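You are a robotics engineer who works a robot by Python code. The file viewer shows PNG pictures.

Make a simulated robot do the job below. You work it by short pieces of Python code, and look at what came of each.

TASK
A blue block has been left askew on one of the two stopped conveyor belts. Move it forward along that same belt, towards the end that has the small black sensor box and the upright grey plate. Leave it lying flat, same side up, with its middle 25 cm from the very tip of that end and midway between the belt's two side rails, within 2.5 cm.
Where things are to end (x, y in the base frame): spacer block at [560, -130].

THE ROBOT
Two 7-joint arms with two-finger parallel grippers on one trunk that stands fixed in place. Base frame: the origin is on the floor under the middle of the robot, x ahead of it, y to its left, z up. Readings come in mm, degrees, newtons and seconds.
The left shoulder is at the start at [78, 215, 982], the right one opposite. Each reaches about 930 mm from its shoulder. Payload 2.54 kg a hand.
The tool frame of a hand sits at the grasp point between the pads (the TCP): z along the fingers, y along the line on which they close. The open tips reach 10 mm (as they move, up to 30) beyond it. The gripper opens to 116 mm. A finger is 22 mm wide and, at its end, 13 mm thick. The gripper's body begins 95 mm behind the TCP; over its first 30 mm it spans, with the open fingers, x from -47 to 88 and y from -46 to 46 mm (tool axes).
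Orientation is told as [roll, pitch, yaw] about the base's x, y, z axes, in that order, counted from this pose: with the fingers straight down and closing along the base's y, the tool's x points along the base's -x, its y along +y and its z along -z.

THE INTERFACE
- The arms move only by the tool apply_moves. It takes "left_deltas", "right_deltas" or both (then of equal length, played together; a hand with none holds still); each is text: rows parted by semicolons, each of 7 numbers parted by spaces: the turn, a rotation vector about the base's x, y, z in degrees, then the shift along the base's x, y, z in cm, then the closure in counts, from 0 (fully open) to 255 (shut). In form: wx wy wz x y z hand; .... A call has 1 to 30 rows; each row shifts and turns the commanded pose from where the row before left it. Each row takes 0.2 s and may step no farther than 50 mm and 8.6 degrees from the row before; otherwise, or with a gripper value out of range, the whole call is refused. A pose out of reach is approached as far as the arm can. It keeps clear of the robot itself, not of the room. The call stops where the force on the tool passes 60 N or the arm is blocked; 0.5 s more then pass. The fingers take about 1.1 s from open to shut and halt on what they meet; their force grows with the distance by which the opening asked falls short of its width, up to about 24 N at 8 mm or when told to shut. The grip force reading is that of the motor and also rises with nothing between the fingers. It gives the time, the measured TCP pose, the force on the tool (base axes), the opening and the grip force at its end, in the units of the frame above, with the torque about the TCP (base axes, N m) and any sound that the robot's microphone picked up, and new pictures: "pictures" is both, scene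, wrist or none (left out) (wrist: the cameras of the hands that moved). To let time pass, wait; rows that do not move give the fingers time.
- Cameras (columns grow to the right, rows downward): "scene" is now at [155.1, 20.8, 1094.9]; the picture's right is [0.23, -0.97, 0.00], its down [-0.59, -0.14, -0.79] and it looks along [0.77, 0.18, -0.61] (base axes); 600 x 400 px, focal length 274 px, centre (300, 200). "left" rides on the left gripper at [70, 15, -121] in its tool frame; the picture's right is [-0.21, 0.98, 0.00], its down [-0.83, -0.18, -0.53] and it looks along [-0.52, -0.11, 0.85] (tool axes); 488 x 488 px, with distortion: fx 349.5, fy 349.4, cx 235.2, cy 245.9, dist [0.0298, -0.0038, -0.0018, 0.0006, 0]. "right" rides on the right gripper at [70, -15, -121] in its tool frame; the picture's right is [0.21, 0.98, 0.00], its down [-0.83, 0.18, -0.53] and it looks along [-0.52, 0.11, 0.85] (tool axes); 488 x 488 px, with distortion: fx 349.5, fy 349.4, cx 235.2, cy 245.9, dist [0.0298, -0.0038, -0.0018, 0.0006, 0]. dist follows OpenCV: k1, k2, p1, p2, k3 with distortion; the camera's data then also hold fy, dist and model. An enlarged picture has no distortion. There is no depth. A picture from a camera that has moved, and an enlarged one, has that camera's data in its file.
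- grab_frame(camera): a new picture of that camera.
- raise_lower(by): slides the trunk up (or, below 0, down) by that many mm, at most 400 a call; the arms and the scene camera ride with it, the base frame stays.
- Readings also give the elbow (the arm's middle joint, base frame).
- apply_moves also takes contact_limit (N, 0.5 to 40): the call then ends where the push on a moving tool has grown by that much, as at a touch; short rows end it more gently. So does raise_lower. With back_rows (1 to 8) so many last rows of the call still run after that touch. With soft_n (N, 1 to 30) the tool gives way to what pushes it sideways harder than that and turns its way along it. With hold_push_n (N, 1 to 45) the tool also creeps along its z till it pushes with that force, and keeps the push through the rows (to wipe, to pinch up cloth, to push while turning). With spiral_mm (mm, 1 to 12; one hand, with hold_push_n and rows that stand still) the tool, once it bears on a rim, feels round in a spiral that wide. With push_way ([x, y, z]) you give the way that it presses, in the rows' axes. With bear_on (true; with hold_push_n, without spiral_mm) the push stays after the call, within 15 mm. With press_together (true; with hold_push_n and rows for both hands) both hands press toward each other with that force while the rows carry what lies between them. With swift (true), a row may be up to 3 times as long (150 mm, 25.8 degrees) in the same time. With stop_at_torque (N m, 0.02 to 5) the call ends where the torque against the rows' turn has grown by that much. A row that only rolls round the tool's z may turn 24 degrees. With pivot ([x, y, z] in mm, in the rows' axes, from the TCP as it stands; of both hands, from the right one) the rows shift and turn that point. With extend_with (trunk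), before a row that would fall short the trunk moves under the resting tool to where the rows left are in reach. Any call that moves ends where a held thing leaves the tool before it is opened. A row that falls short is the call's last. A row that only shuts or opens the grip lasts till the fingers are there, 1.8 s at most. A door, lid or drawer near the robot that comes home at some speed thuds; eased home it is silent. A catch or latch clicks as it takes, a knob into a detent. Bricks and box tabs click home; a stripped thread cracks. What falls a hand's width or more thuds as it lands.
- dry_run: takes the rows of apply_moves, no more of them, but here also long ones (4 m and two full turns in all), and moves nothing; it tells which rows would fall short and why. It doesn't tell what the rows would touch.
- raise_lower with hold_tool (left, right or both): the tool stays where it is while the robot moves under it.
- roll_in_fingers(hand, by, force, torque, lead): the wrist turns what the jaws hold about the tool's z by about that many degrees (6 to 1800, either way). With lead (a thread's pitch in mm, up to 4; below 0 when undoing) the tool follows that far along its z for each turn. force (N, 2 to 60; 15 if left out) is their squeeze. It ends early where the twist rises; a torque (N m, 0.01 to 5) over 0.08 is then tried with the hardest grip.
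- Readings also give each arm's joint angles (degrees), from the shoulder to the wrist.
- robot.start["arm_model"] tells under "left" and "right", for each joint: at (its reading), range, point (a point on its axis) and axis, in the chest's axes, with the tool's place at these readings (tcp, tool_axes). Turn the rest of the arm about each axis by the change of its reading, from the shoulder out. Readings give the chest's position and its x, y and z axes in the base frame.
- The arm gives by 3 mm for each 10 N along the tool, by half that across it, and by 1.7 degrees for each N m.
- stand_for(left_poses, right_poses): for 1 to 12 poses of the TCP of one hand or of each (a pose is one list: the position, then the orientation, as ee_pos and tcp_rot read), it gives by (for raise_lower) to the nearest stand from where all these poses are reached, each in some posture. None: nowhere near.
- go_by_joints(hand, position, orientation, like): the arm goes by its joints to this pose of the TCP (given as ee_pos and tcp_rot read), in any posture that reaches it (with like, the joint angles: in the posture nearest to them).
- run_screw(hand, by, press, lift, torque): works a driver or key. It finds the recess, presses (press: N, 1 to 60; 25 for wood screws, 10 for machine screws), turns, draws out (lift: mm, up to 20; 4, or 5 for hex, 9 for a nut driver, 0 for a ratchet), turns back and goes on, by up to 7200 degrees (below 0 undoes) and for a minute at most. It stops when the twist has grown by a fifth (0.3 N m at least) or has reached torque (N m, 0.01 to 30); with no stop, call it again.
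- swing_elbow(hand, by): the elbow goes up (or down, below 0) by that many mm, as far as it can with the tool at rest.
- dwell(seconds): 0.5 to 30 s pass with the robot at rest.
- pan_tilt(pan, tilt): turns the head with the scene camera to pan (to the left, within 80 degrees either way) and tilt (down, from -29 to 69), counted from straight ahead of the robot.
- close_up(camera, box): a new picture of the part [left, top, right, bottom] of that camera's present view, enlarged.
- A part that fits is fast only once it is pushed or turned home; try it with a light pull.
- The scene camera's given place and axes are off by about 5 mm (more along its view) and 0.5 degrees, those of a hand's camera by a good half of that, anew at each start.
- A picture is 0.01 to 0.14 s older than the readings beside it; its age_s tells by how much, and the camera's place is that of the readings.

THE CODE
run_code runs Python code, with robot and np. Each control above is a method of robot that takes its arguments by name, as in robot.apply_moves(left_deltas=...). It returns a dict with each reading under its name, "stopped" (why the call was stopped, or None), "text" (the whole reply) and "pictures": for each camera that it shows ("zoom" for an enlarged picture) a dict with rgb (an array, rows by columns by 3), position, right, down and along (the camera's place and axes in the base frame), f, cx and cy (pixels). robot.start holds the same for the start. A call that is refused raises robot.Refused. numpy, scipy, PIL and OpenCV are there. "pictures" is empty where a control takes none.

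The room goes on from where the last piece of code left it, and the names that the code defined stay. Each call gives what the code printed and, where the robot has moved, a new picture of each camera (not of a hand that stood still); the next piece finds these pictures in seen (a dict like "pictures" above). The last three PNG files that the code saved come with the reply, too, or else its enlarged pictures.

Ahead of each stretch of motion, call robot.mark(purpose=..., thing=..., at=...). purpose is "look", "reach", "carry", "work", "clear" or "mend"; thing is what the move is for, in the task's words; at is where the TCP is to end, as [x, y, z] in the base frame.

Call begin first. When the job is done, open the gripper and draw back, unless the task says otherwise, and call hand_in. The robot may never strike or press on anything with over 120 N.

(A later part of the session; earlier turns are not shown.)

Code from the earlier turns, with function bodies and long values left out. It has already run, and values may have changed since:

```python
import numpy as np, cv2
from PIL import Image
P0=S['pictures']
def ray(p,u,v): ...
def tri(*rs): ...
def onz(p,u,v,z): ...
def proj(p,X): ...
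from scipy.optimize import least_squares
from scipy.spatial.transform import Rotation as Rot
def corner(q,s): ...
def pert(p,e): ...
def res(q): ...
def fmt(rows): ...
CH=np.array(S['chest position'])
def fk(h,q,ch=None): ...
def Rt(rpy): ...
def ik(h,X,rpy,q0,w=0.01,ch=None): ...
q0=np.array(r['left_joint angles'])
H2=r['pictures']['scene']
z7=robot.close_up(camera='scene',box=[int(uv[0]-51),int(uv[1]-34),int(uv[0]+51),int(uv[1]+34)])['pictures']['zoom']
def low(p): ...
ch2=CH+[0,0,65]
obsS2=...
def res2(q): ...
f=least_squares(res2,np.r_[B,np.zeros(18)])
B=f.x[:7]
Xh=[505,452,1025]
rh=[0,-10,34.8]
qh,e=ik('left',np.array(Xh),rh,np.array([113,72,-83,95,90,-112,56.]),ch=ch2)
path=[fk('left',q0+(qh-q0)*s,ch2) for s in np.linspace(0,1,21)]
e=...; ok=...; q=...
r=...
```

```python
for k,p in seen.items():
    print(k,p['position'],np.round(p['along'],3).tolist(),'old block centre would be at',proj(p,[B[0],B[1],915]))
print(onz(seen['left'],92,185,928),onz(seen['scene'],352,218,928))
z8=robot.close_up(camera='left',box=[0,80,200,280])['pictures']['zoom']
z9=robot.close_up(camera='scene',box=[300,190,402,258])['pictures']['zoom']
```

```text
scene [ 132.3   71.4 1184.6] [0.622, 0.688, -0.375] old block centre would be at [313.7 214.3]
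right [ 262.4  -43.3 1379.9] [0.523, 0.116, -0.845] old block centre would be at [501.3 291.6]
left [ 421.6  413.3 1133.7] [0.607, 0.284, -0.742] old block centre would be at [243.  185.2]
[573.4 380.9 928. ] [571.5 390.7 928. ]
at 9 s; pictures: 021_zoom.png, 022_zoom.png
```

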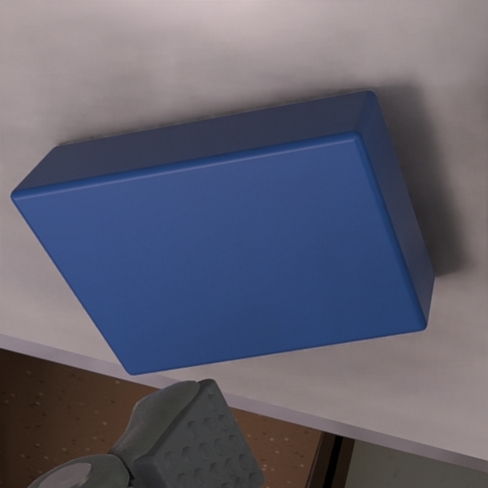

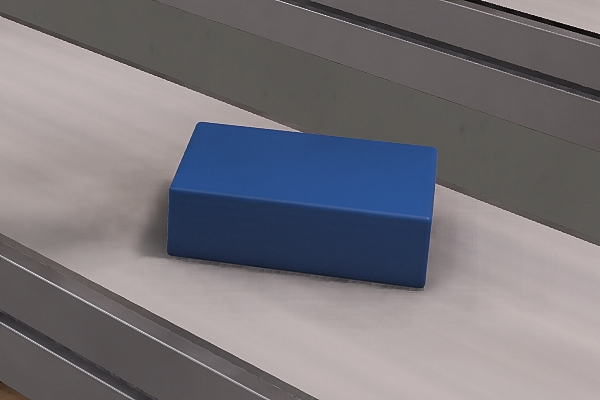

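```python
oL=[((-1,-1,1),(10,195)),((-1,1,1),(358,133)),((1,1,1),(427,329)),((1,-1,1),(130,376)),((-1,-1,0),(57,144)),((-1,1,0),(372,89)),((1,1,0),(435,277))]
oS=[((-1,1,1),(169,188)),((-1,-1,1),(432,219)),((1,-1,1),(437,148)),((1,1,1),(198,121)),((-1,1,0),(167,256)),((-1,-1,0),(425,289))]
def fitblock(views,x0,zb=901):
    def rs(q):
        r=[]
        for i,(p,ob,s) in enumerate(views):
            e=q[7+6*i:13+6*i];pp=pert(p,e)
            for c,uv in ob:r+=list((proj(pp,corner(q,c))-uv)/1.5)
            r+=list(e[:3]/(4*s))+list(e[3:]/(.4*s))
        return r+[(q[2]-zb)/2]
    f=least_squares(rs,np.r_[x0,np.zeros(6*len(views))]);print(f.x[:7],f.x[7:],f.cost);return f.x[:7]
B2=fitblock([(z8,oL,.55),(z9,oS,1)],[573,385,901,34,90,60,27])
fitblock([(z8,oL,.55)],B2)
def bluec(p):
    a=p['rgb'].astype(int);m=((a[...,2]-a[...,0])>25).astype(np.uint8)
    n,l,st,c=cv2.connectedComponentsWithStats(m);i=1+np.argmax(st[1:,4]);return c[i],st[i,4]
import time
print(bluec(seen['left']));time.sleep(1)
g=robot.grab_frame(camera='left');print(bluec(g['pictures']['left']),g.get('time'))
cur=np.array(r['left_ee_pos'])
rv=np.degrees(Rot.from_matrix(Rt([0,0,B2[3]])@Rt(r['left_tcp_rot']).T).as_rotvec())
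rows=[[*rv,*((np.array([B2[0],B2[1],970])-cur)/10),0],[0,0,0,0,0,-4.4,0],[0,0,0,0,0,6,255],[0,0,-B2[3]/2,(565-B2[0])/20,(-130-B2[1])/20,0,255],[0,0,-B2[3]/2,(565-B2[0])/20,(-130-B2[1])/20,0,255],[0,0,0,0,0,-6,255],[0,0,0,0,0,12,0]]
print(robot.dry_run(left_deltas=fmt(rows))['text'])
```

```text
[572.5 385.8 902.5  32.   90.6  60.6  27.6] [ 0.2  1.1 -2.2 -0.   0.1  0.  -0.5 -3.5  1.1  0.2 -0.1 -0.2] 5.285773641135565
[574.8 384.  901.   32.   92.1  61.6  28.5] [ 0.   0.  -0.  -0.   0.1  0. ] 2.3944546574227084
(array([ 94.9, 179.5]), np.int32(12891))
(array([ 94.8, 177.9]), np.int32(13428)) None
every row is in reach
at 9 s; pictures: scene
```

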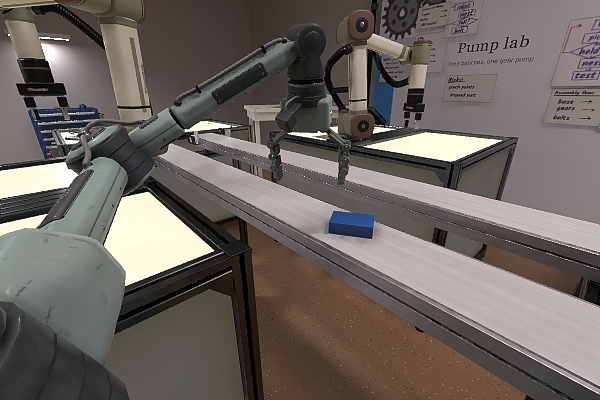

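```python
def rows_from(poses,start,grip):
    rows=[];Xp,Rp=np.array(start[0],float),start[1]
    for i,(X,R) in enumerate(poses):
        rv=np.degrees(Rot.from_matrix(R@Rp.T).as_rotvec())
        rows.append([*rv,*((np.array(X)-Xp)/10),grip[i] if hasattr(grip,'__len__') else grip]);Xp,Rp=np.array(X,float),R
    return rows
def slerp(Ra,Rb,s): return Rot.from_rotvec(Rot.from_matrix(Rb@Ra.T).as_rotvec()*s).as_matrix()@Ra
def bez(P,s):
    P=[np.array(p,float) for p in P]
    while len(P)>1:P=[a+(b-a)*s for a,b in zip(P,P[1:])]
    return P[0]
sm=lambda t:t*t*(3-2*t)
G=np.array([573.5,385,965]);Ra=Rt(r['left_tcp_rot']);Rb=Rt([0,0,32])
n=7
poses=[(bez([cur,[G[0],G[1],1005],G],sm(i/n)),slerp(Ra,Rb,sm(i/n))) for i in range(1,n+1)]
rows=rows_from(poses,(cur,Ra),0)
d=robot.dry_run(left_deltas=fmt(rows))['text'];print(d)
if 'every row' in d:
    robot.mark(purpose='reach',thing='blue block',at=[573.5,385,927])
    r=robot.apply_moves(left_deltas=fmt(rows),pictures='wrist');print(r['text'])
    p=r['pictures']['left'];im=p['rgb'].copy()
    for a in(-1,1):
        for b in(-1,1):
            for c in (0,1):
                u=proj(p,corner(B2,(a,b,c)));cv2.circle(im,(int(round(u[0])),int(round(u[1]))),2,(255,255*c,0),-1)
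    Image.fromarray(im).resize((976,976)).save('chk.png')
```

```text
every row is in reach
time: 11.1
left_ee_pos: [572.4, 385.8, 964.9]
left_tcp_rot: [0.3, 0.3, 31.9]
left_ft_force: [0.3, 0.8, 0.1]
left_ft_torque: [-0.03, 0.02, 0.0]
left_gripper_width: 116.0
left_gripper_force: 0.1
left_joint angles: [101.9, 58.4, -82.3, 82.3, 94.1, -108.8, 57.0]
left_elbow: [275.5, 503.6, 1090.7]
right_ee_pos: [332.2, -28.3, 1258.9]
right_tcp_rot: [0.2, -0.1, 0.0]
right_ft_force: [-0.3, 0.5, 0.6]
right_ft_torque: [-0.03, 0.02, 0.0]
right_gripper_width: 116.0
right_gripper_force: 0.1
right_joint angles: [148.5, 20.4, -87.3, 82.2, -34.3, 115.2, -103.2]
right_elbow: [250.2, -320.0, 1331.1]
left joints allow a turn about the tool's z of: [220.0, -110.0]
trunk travel left (down, up): [-283.0, 6.0]
chest position: [47.5, -0.2, 1047.2]
chest axes: [[1.0, 0.0, 0.0001], [0.0, 1.0, 0.0], [-0.0001, 0.0, 1.0]]
head pan, tilt: [47.9, 22.0]
at 11 s; pictures: scene, left, chk.png
```

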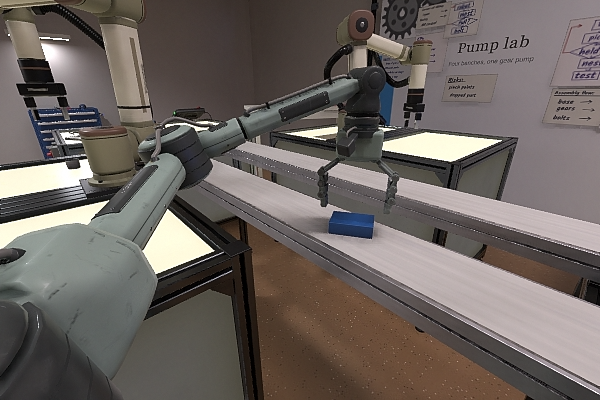

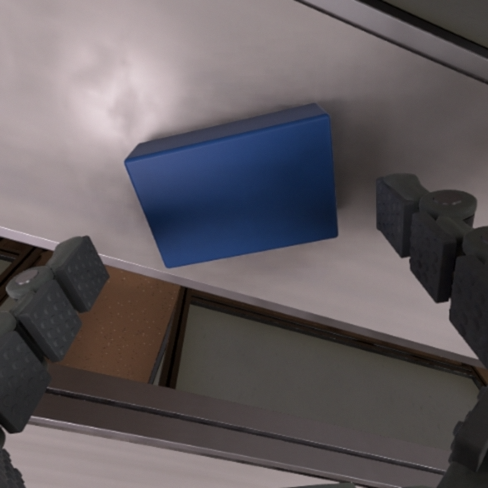

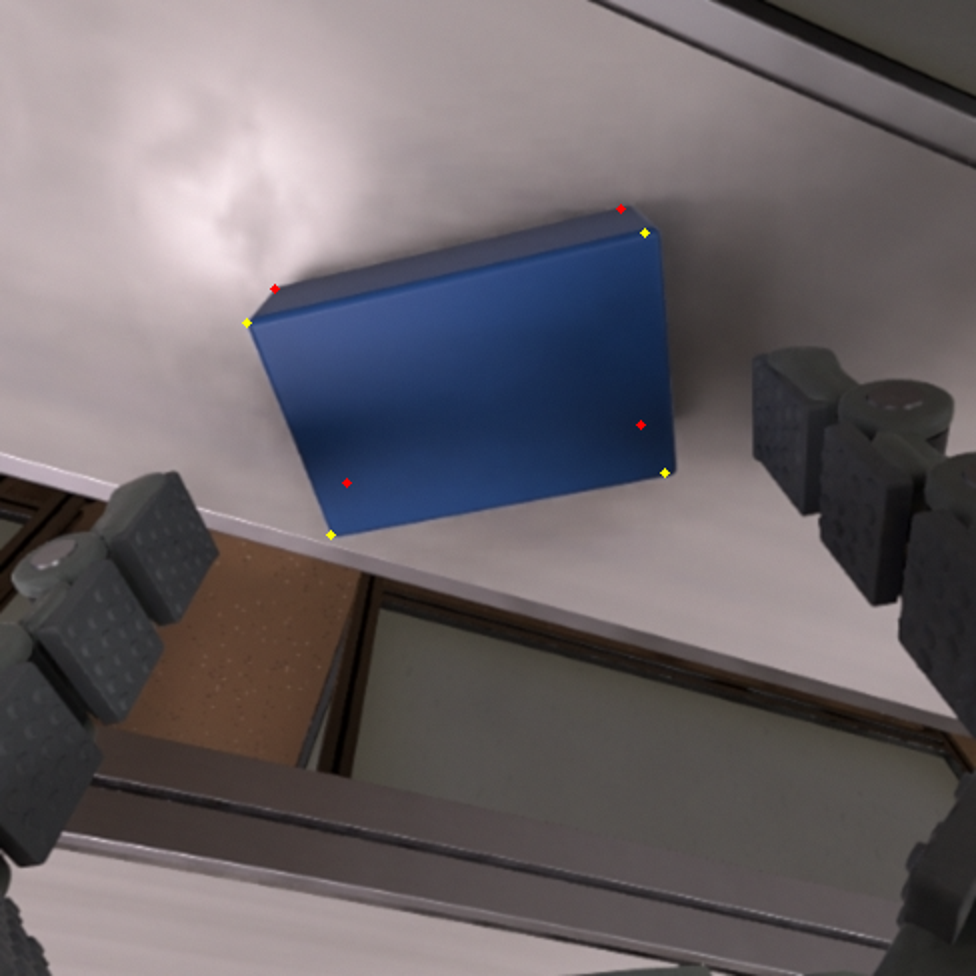

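```python
rows=[[0,0,0,-.05,.08,-1.0,0],[0,0,0,-.05,.07,-1.5,0],[0,0,0,0,0,-1.0,0],[0,0,0,0,0,-.3,0],[0,0,0,0,0,0,255]]
r=robot.apply_moves(left_deltas=fmt(rows),pictures='none');print(r['text'])
z=robot.close_up(camera='scene',box=[290,170,410,250])
```

```text
time: 13.5
left_ee_pos: [570.5, 387.2, 928.6]
left_tcp_rot: [0.2, 0.2, 31.9]
left_ft_force: [-0.2, 0.9, 0.8]
left_ft_torque: [0.09, 0.1, -0.04]
left_gripper_width: 89.8
left_gripper_force: 24.1
left_joint angles: [98.1, 60.3, -82.6, 85.0, 92.9, -104.9, 57.3]
left_elbow: [267.1, 507.0, 1074.5]
right_ee_pos: [332.1, -28.4, 1258.9]
right_tcp_rot: [0.2, -0.1, 0.0]
right_ft_force: [0.2, -0.3, -0.1]
right_ft_torque: [0.0, 0.02, -0.01]
right_gripper_width: 116.0
right_gripper_force: 0.1
right_joint angles: [148.5, 20.4, -87.3, 82.2, -34.3, 115.2, -103.2]
right_elbow: [250.2, -320.0, 1331.1]
left joints allow a turn about the tool's z of: [230.0, -110.0]
trunk travel left (down, up): [-283.0, 6.0]
chest position: [47.5, -0.3, 1047.2]
chest axes: [[1.0, 0.0, 0.0002], [0.0, 1.0, 0.0001], [-0.0002, -0.0001, 1.0]]
head pan, tilt: [47.9, 22.0]
at 14 s; pictures: scene, left, 030_zoom.png
```

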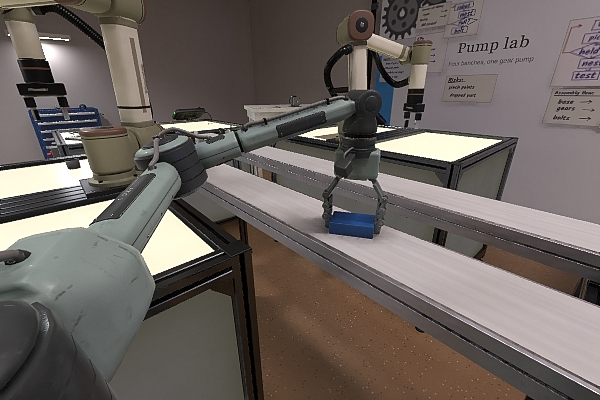

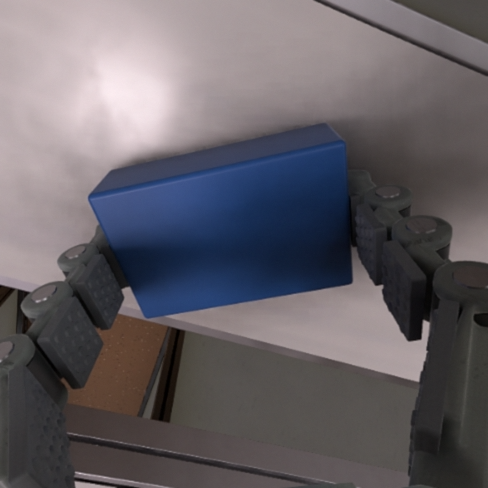

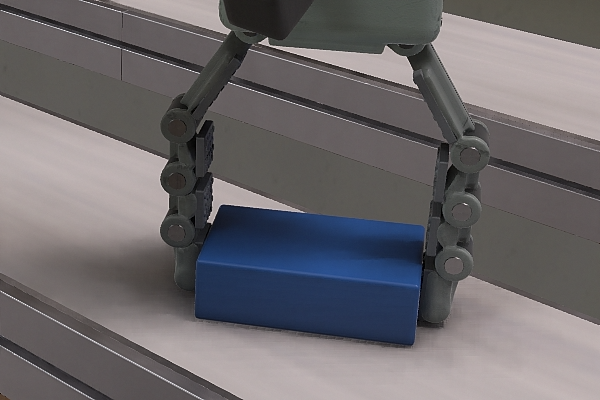

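```python
cur=np.array(r['left_ee_pos']);Ra=Rt(r['left_tcp_rot']);zg=cur[2]
Rb=Rot.from_euler('z',-r['left_tcp_rot'][2],degrees=True).as_matrix()@Ra
T=np.array([564,-130,zg+12])
from scipy.interpolate import splprep,splev
# smooth lift - travel - lower path
pts=[bez([cur,cur+[0,0,45],[cur[0]-1,cur[1]-70,zg+45]],s) for s in np.linspace(0,1,40)]
pts+=[bez([[T[0]+1,T[1]+70,zg+45],[T[0],T[1],zg+45],T],s) for s in np.linspace(0,1,40)]
pts=np.array(pts);L=np.r_[0,np.cumsum(np.linalg.norm(np.diff(pts,axis=0),axis=1))]
n=24;poses=[]
for i in range(1,n+1):
    s=sm(i/n)*L[-1];X=np.array([np.interp(s,L,pts[:,k]) for k in range(3)])
    poses.append((X,slerp(Ra,Rb,sm(np.clip((s-25)/(L[-1]-125),0,1)))))
rows=rows_from(poses,(cur,Ra),255)
d=robot.dry_run(left_deltas=fmt(rows))['text'];print(d)
if 'every row' in d:
    robot.mark(purpose='carry',thing='blue block',at=[564,-130,float(zg)])
    h=robot.pan_tilt(pan=-15,tilt=30);H3=h['pictures']['scene']
    r=robot.apply_moves(left_deltas=fmt(rows),pictures='none');print(r['text'])
```

```text
every row is in reach
time: 20.4
left_ee_pos: [565.6, -131.4, 938.7]
left_tcp_rot: [-0.1, 0.2, 0.1]
left_ft_force: [0.1, -0.5, -1.3]
left_ft_torque: [0.01, -0.03, 0.03]
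left_gripper_width: 89.8
left_gripper_force: 23.6
left_joint angles: [101.6, -4.0, -85.3, 62.1, 98.7, -98.8, 67.4]
left_elbow: [418.6, 172.8, 1122.6]
right_ee_pos: [332.4, -28.3, 1258.8]
right_tcp_rot: [0.2, -0.1, 0.0]
right_ft_force: [0.5, -0.3, -0.1]
right_ft_torque: [0.04, 0.02, -0.02]
right_gripper_width: 116.0
right_gripper_force: 0.0
right_joint angles: [148.4, 20.4, -87.3, 82.3, -34.3, 115.1, -103.2]
right_elbow: [253.7, -320.4, 1333.4]
left joints allow a turn about the tool's z of: [240.0, -110.0]
trunk travel left (down, up): [-283.0, 6.0]
chest position: [48.0, -0.3, 1047.3]
chest axes: [[1.0, 0.0, -0.0001], [0.0, 1.0, 0.0], [0.0001, 0.0, 1.0]]
head pan, tilt: [-14.9, 29.9]
at 20 s; pictures: scene, left
```

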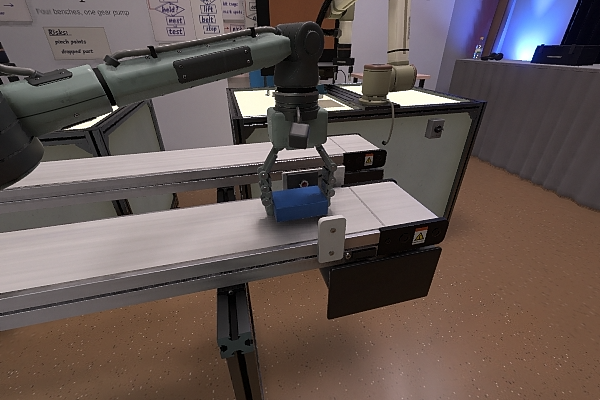

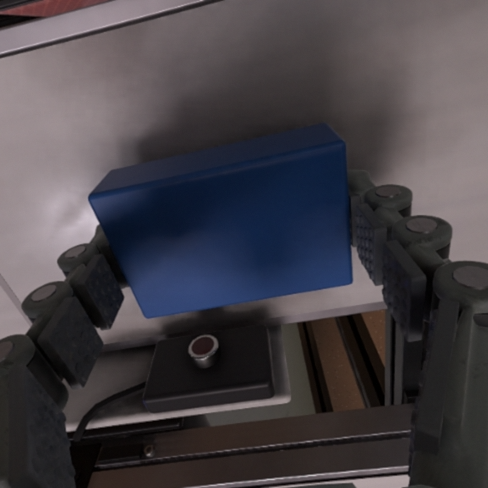

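```python
p=seen['left']
print('near rail',onz(p,0,58,901),onz(p,215,1,901),'far rail',onz(p,285,317,901),onz(p,380,303,901))
zt=929+r['left_ee_pos'][2]-zg
c=[onz(p,*u,zt) for u in((89,197),(346,141),(352,283),(146,318))];print(c,np.mean(c,0))
z10=robot.close_up(camera='scene',box=[335,170,470,260])['pictures']['zoom']
```

```text
near rail [ 486.8 -209.6  901. ] [ 486.3 -121.1  901. ] far rail [ 650.  -117.1  901. ] [650.4 -60.2 901. ]
[array([ 536.8, -180.7,  939.1]), array([535.9, -85. , 939.1]), array([599.1, -85.2, 939.1]), array([ 600. , -180.9,  939.1])] [ 567.9 -132.9  939.1]
at 20 s; pictures: 036_zoom.png
```

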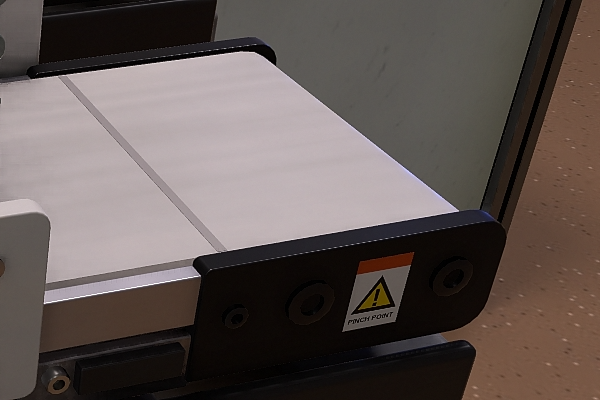

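```python
print('tip',onz(z10,506,232,893),onz(z10,275,55,893),onz(z10,370,140,896))
robot.mark(purpose='carry',thing='blue block',at=[565,-131,928])
rows=[[0,0,0,0,0.05,-.4,255],[0,0,0,0,0,-.3,255]]+[[0,0,0,0,0,-.15,255]]*5
r=robot.apply_moves(left_deltas=fmt(rows),contact_limit=3,pictures='none');print(r['text'])
z=robot.close_up(camera='scene',box=[240,160,360,240])
```

```text
tip [ 482.2 -386.3  893. ] [ 649.2 -385.4  893. ] [ 556.1 -375.   896. ]
time: 22.2
left_ee_pos: [567.4, -130.7, 928.3]
left_tcp_rot: [-0.1, 0.2, 0.2]
left_ft_force: [0.7, 0.2, -0.4]
left_ft_torque: [0.01, 0.0, 0.01]
left_gripper_width: 89.8
left_gripper_force: 23.2
left_joint angles: [100.7, -3.7, -85.7, 62.8, 98.1, -98.1, 67.6]
left_elbow: [420.4, 173.3, 1113.8]
right_ee_pos: [332.3, -28.3, 1258.8]
right_tcp_rot: [0.2, -0.1, 0.0]
right_ft_force: [-0.5, -0.1, 0.3]
right_ft_torque: [0.01, -0.01, 0.0]
right_gripper_width: 116.0
right_gripper_force: 0.1
right_joint angles: [148.4, 20.4, -87.3, 82.3, -34.3, 115.1, -103.2]
right_elbow: [253.7, -320.4, 1333.4]
left joints allow a turn about the tool's z of: [240.0, -100.0]
trunk travel left (down, up): [-284.0, 5.0]
chest position: [47.9, -0.3, 1047.3]
chest axes: [[1.0, 0.0, 0.0], [0.0, 1.0, 0.0], [0.0, 0.0, 1.0]]
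head pan, tilt: [-14.9, 29.9]
stopped in row 7 (left hand): the force on the tool changed by as much as was asked; the commanded pose now lies on the row's line, as far along as the tool got
at 22 s; pictures: scene, left, 038_zoom.png
```

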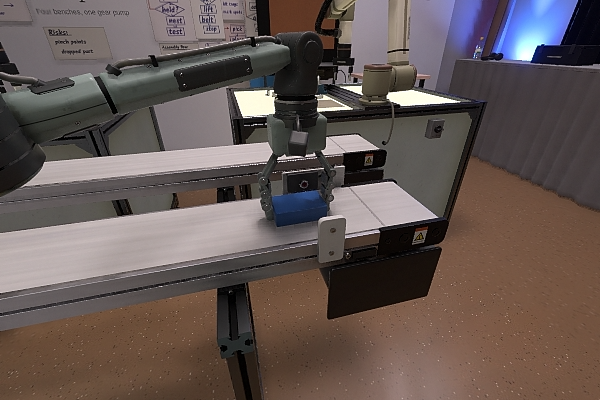

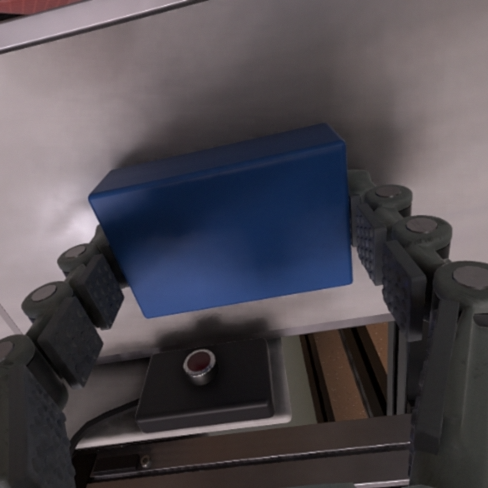

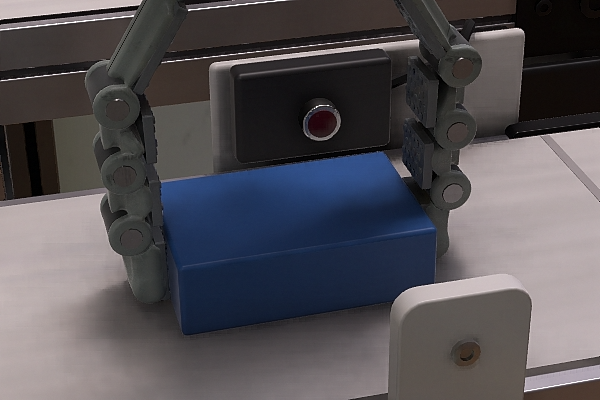

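```python
rows=[[0,0,0,0,0,0,0]]+[[0,0,0,0,0,dz,0] for dz in(1,2.5,3.5,3.5,2.5,1)]
d=robot.dry_run(left_deltas=fmt(rows))['text'];print(d)
if 'every row' in d:
    robot.mark(purpose='clear',thing='blue block',at=[567,-131,1068])
    r=robot.apply_moves(left_deltas=fmt(rows),pictures='none');print(r['text'])
    z11=robot.close_up(camera='scene',box=[250,155,460,295])['pictures']['zoom']
```

```text
every row is in reach
time: 24.7
left_ee_pos: [567.2, -130.7, 1070.5]
left_tcp_rot: [-0.1, 0.2, 0.1]
left_ft_force: [0.6, -0.1, -0.3]
left_ft_torque: [-0.02, 0.02, -0.03]
left_gripper_width: 116.3
left_gripper_force: 0.0
left_joint angles: [114.1, -10.1, -81.7, 45.0, 105.0, -109.2, 59.6]
left_elbow: [389.6, 131.5, 1186.9]
right_ee_pos: [332.3, -28.5, 1258.7]
right_tcp_rot: [0.2, -0.1, 0.0]
right_ft_force: [0.1, 0.0, -0.1]
right_ft_torque: [0.0, 0.01, -0.01]
right_gripper_width: 116.0
right_gripper_force: 0.1
right_joint angles: [148.4, 20.4, -87.2, 82.2, -34.3, 115.3, -103.2]
right_elbow: [252.6, -317.8, 1336.6]
left joints allow a turn about the tool's z of: [230.0, -110.0]
trunk travel left (down, up): [-284.0, 5.0]
chest position: [48.5, -1.4, 1047.1]
chest axes: [[1.0, 0.0, 0.0], [0.0, 1.0, 0.0], [0.0, 0.0, 1.0]]
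head pan, tilt: [-14.9, 29.9]
at 25 s; pictures: scene, left, 042_zoom.png
```

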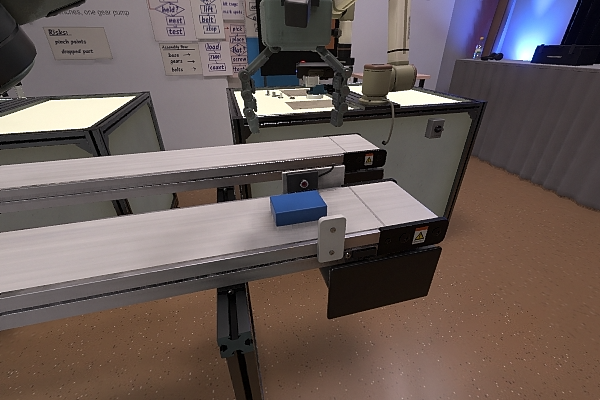

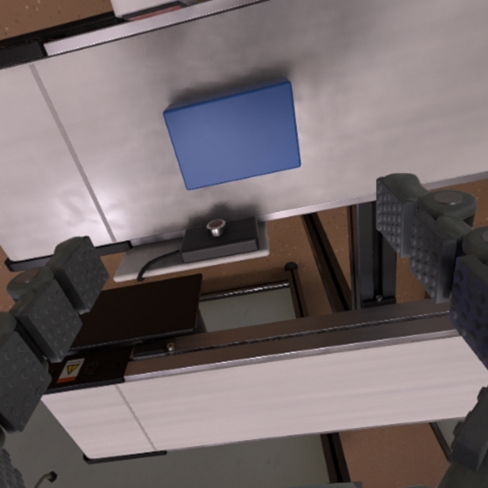

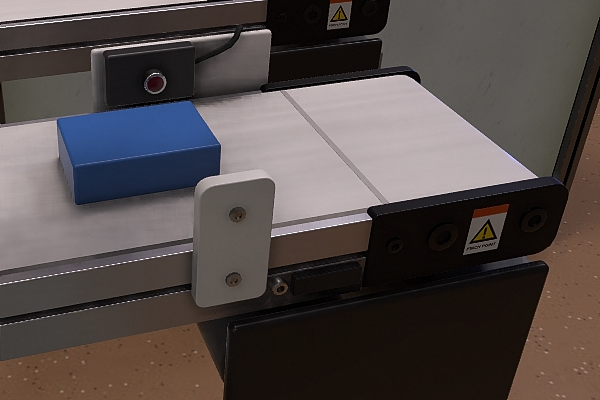

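```python
p=seen['left']
c=np.array([onz(p,*u,930) for u in((163,113),(290,81),(301,166),(187,190))]);print('hand cam',c,c.mean(0))
print('rails',onz(p,47,58,902),onz(p,262,2,902),onz(p,270,214,902),onz(p,370,195,902),'tip',onz(p,5,265,897))
c=np.array([onz(z11,*u,929) for u in((56,118),(191,100),(221,145),(74,166))]);print('scene',c,c.mean(0))
```

```text
hand cam [[ 536.1 -176.9  930. ]
 [ 534.9  -86.   930. ]
 [ 595.7  -85.3  930. ]
 [ 595.9 -177.   930. ]] [ 565.7 -131.3  930. ]
rails [ 487.4 -253.3  902. ] [487.4 -95.3 902. ] [ 645.9 -115.2  902. ] [646.3 -25.1 902. ] tip [ 648.9 -389.5  897. ]
scene [[ 593.4  -82.4  929. ]
 [ 594.7 -173.1  929. ]
 [ 535.  -172.6  929. ]
 [ 534.7  -83.1  929. ]] [ 564.5 -127.8  929. ]
at 25 s; pictures: none, as the robot has not moved
```

Request:
hand_in()

```text
Handed in.
```

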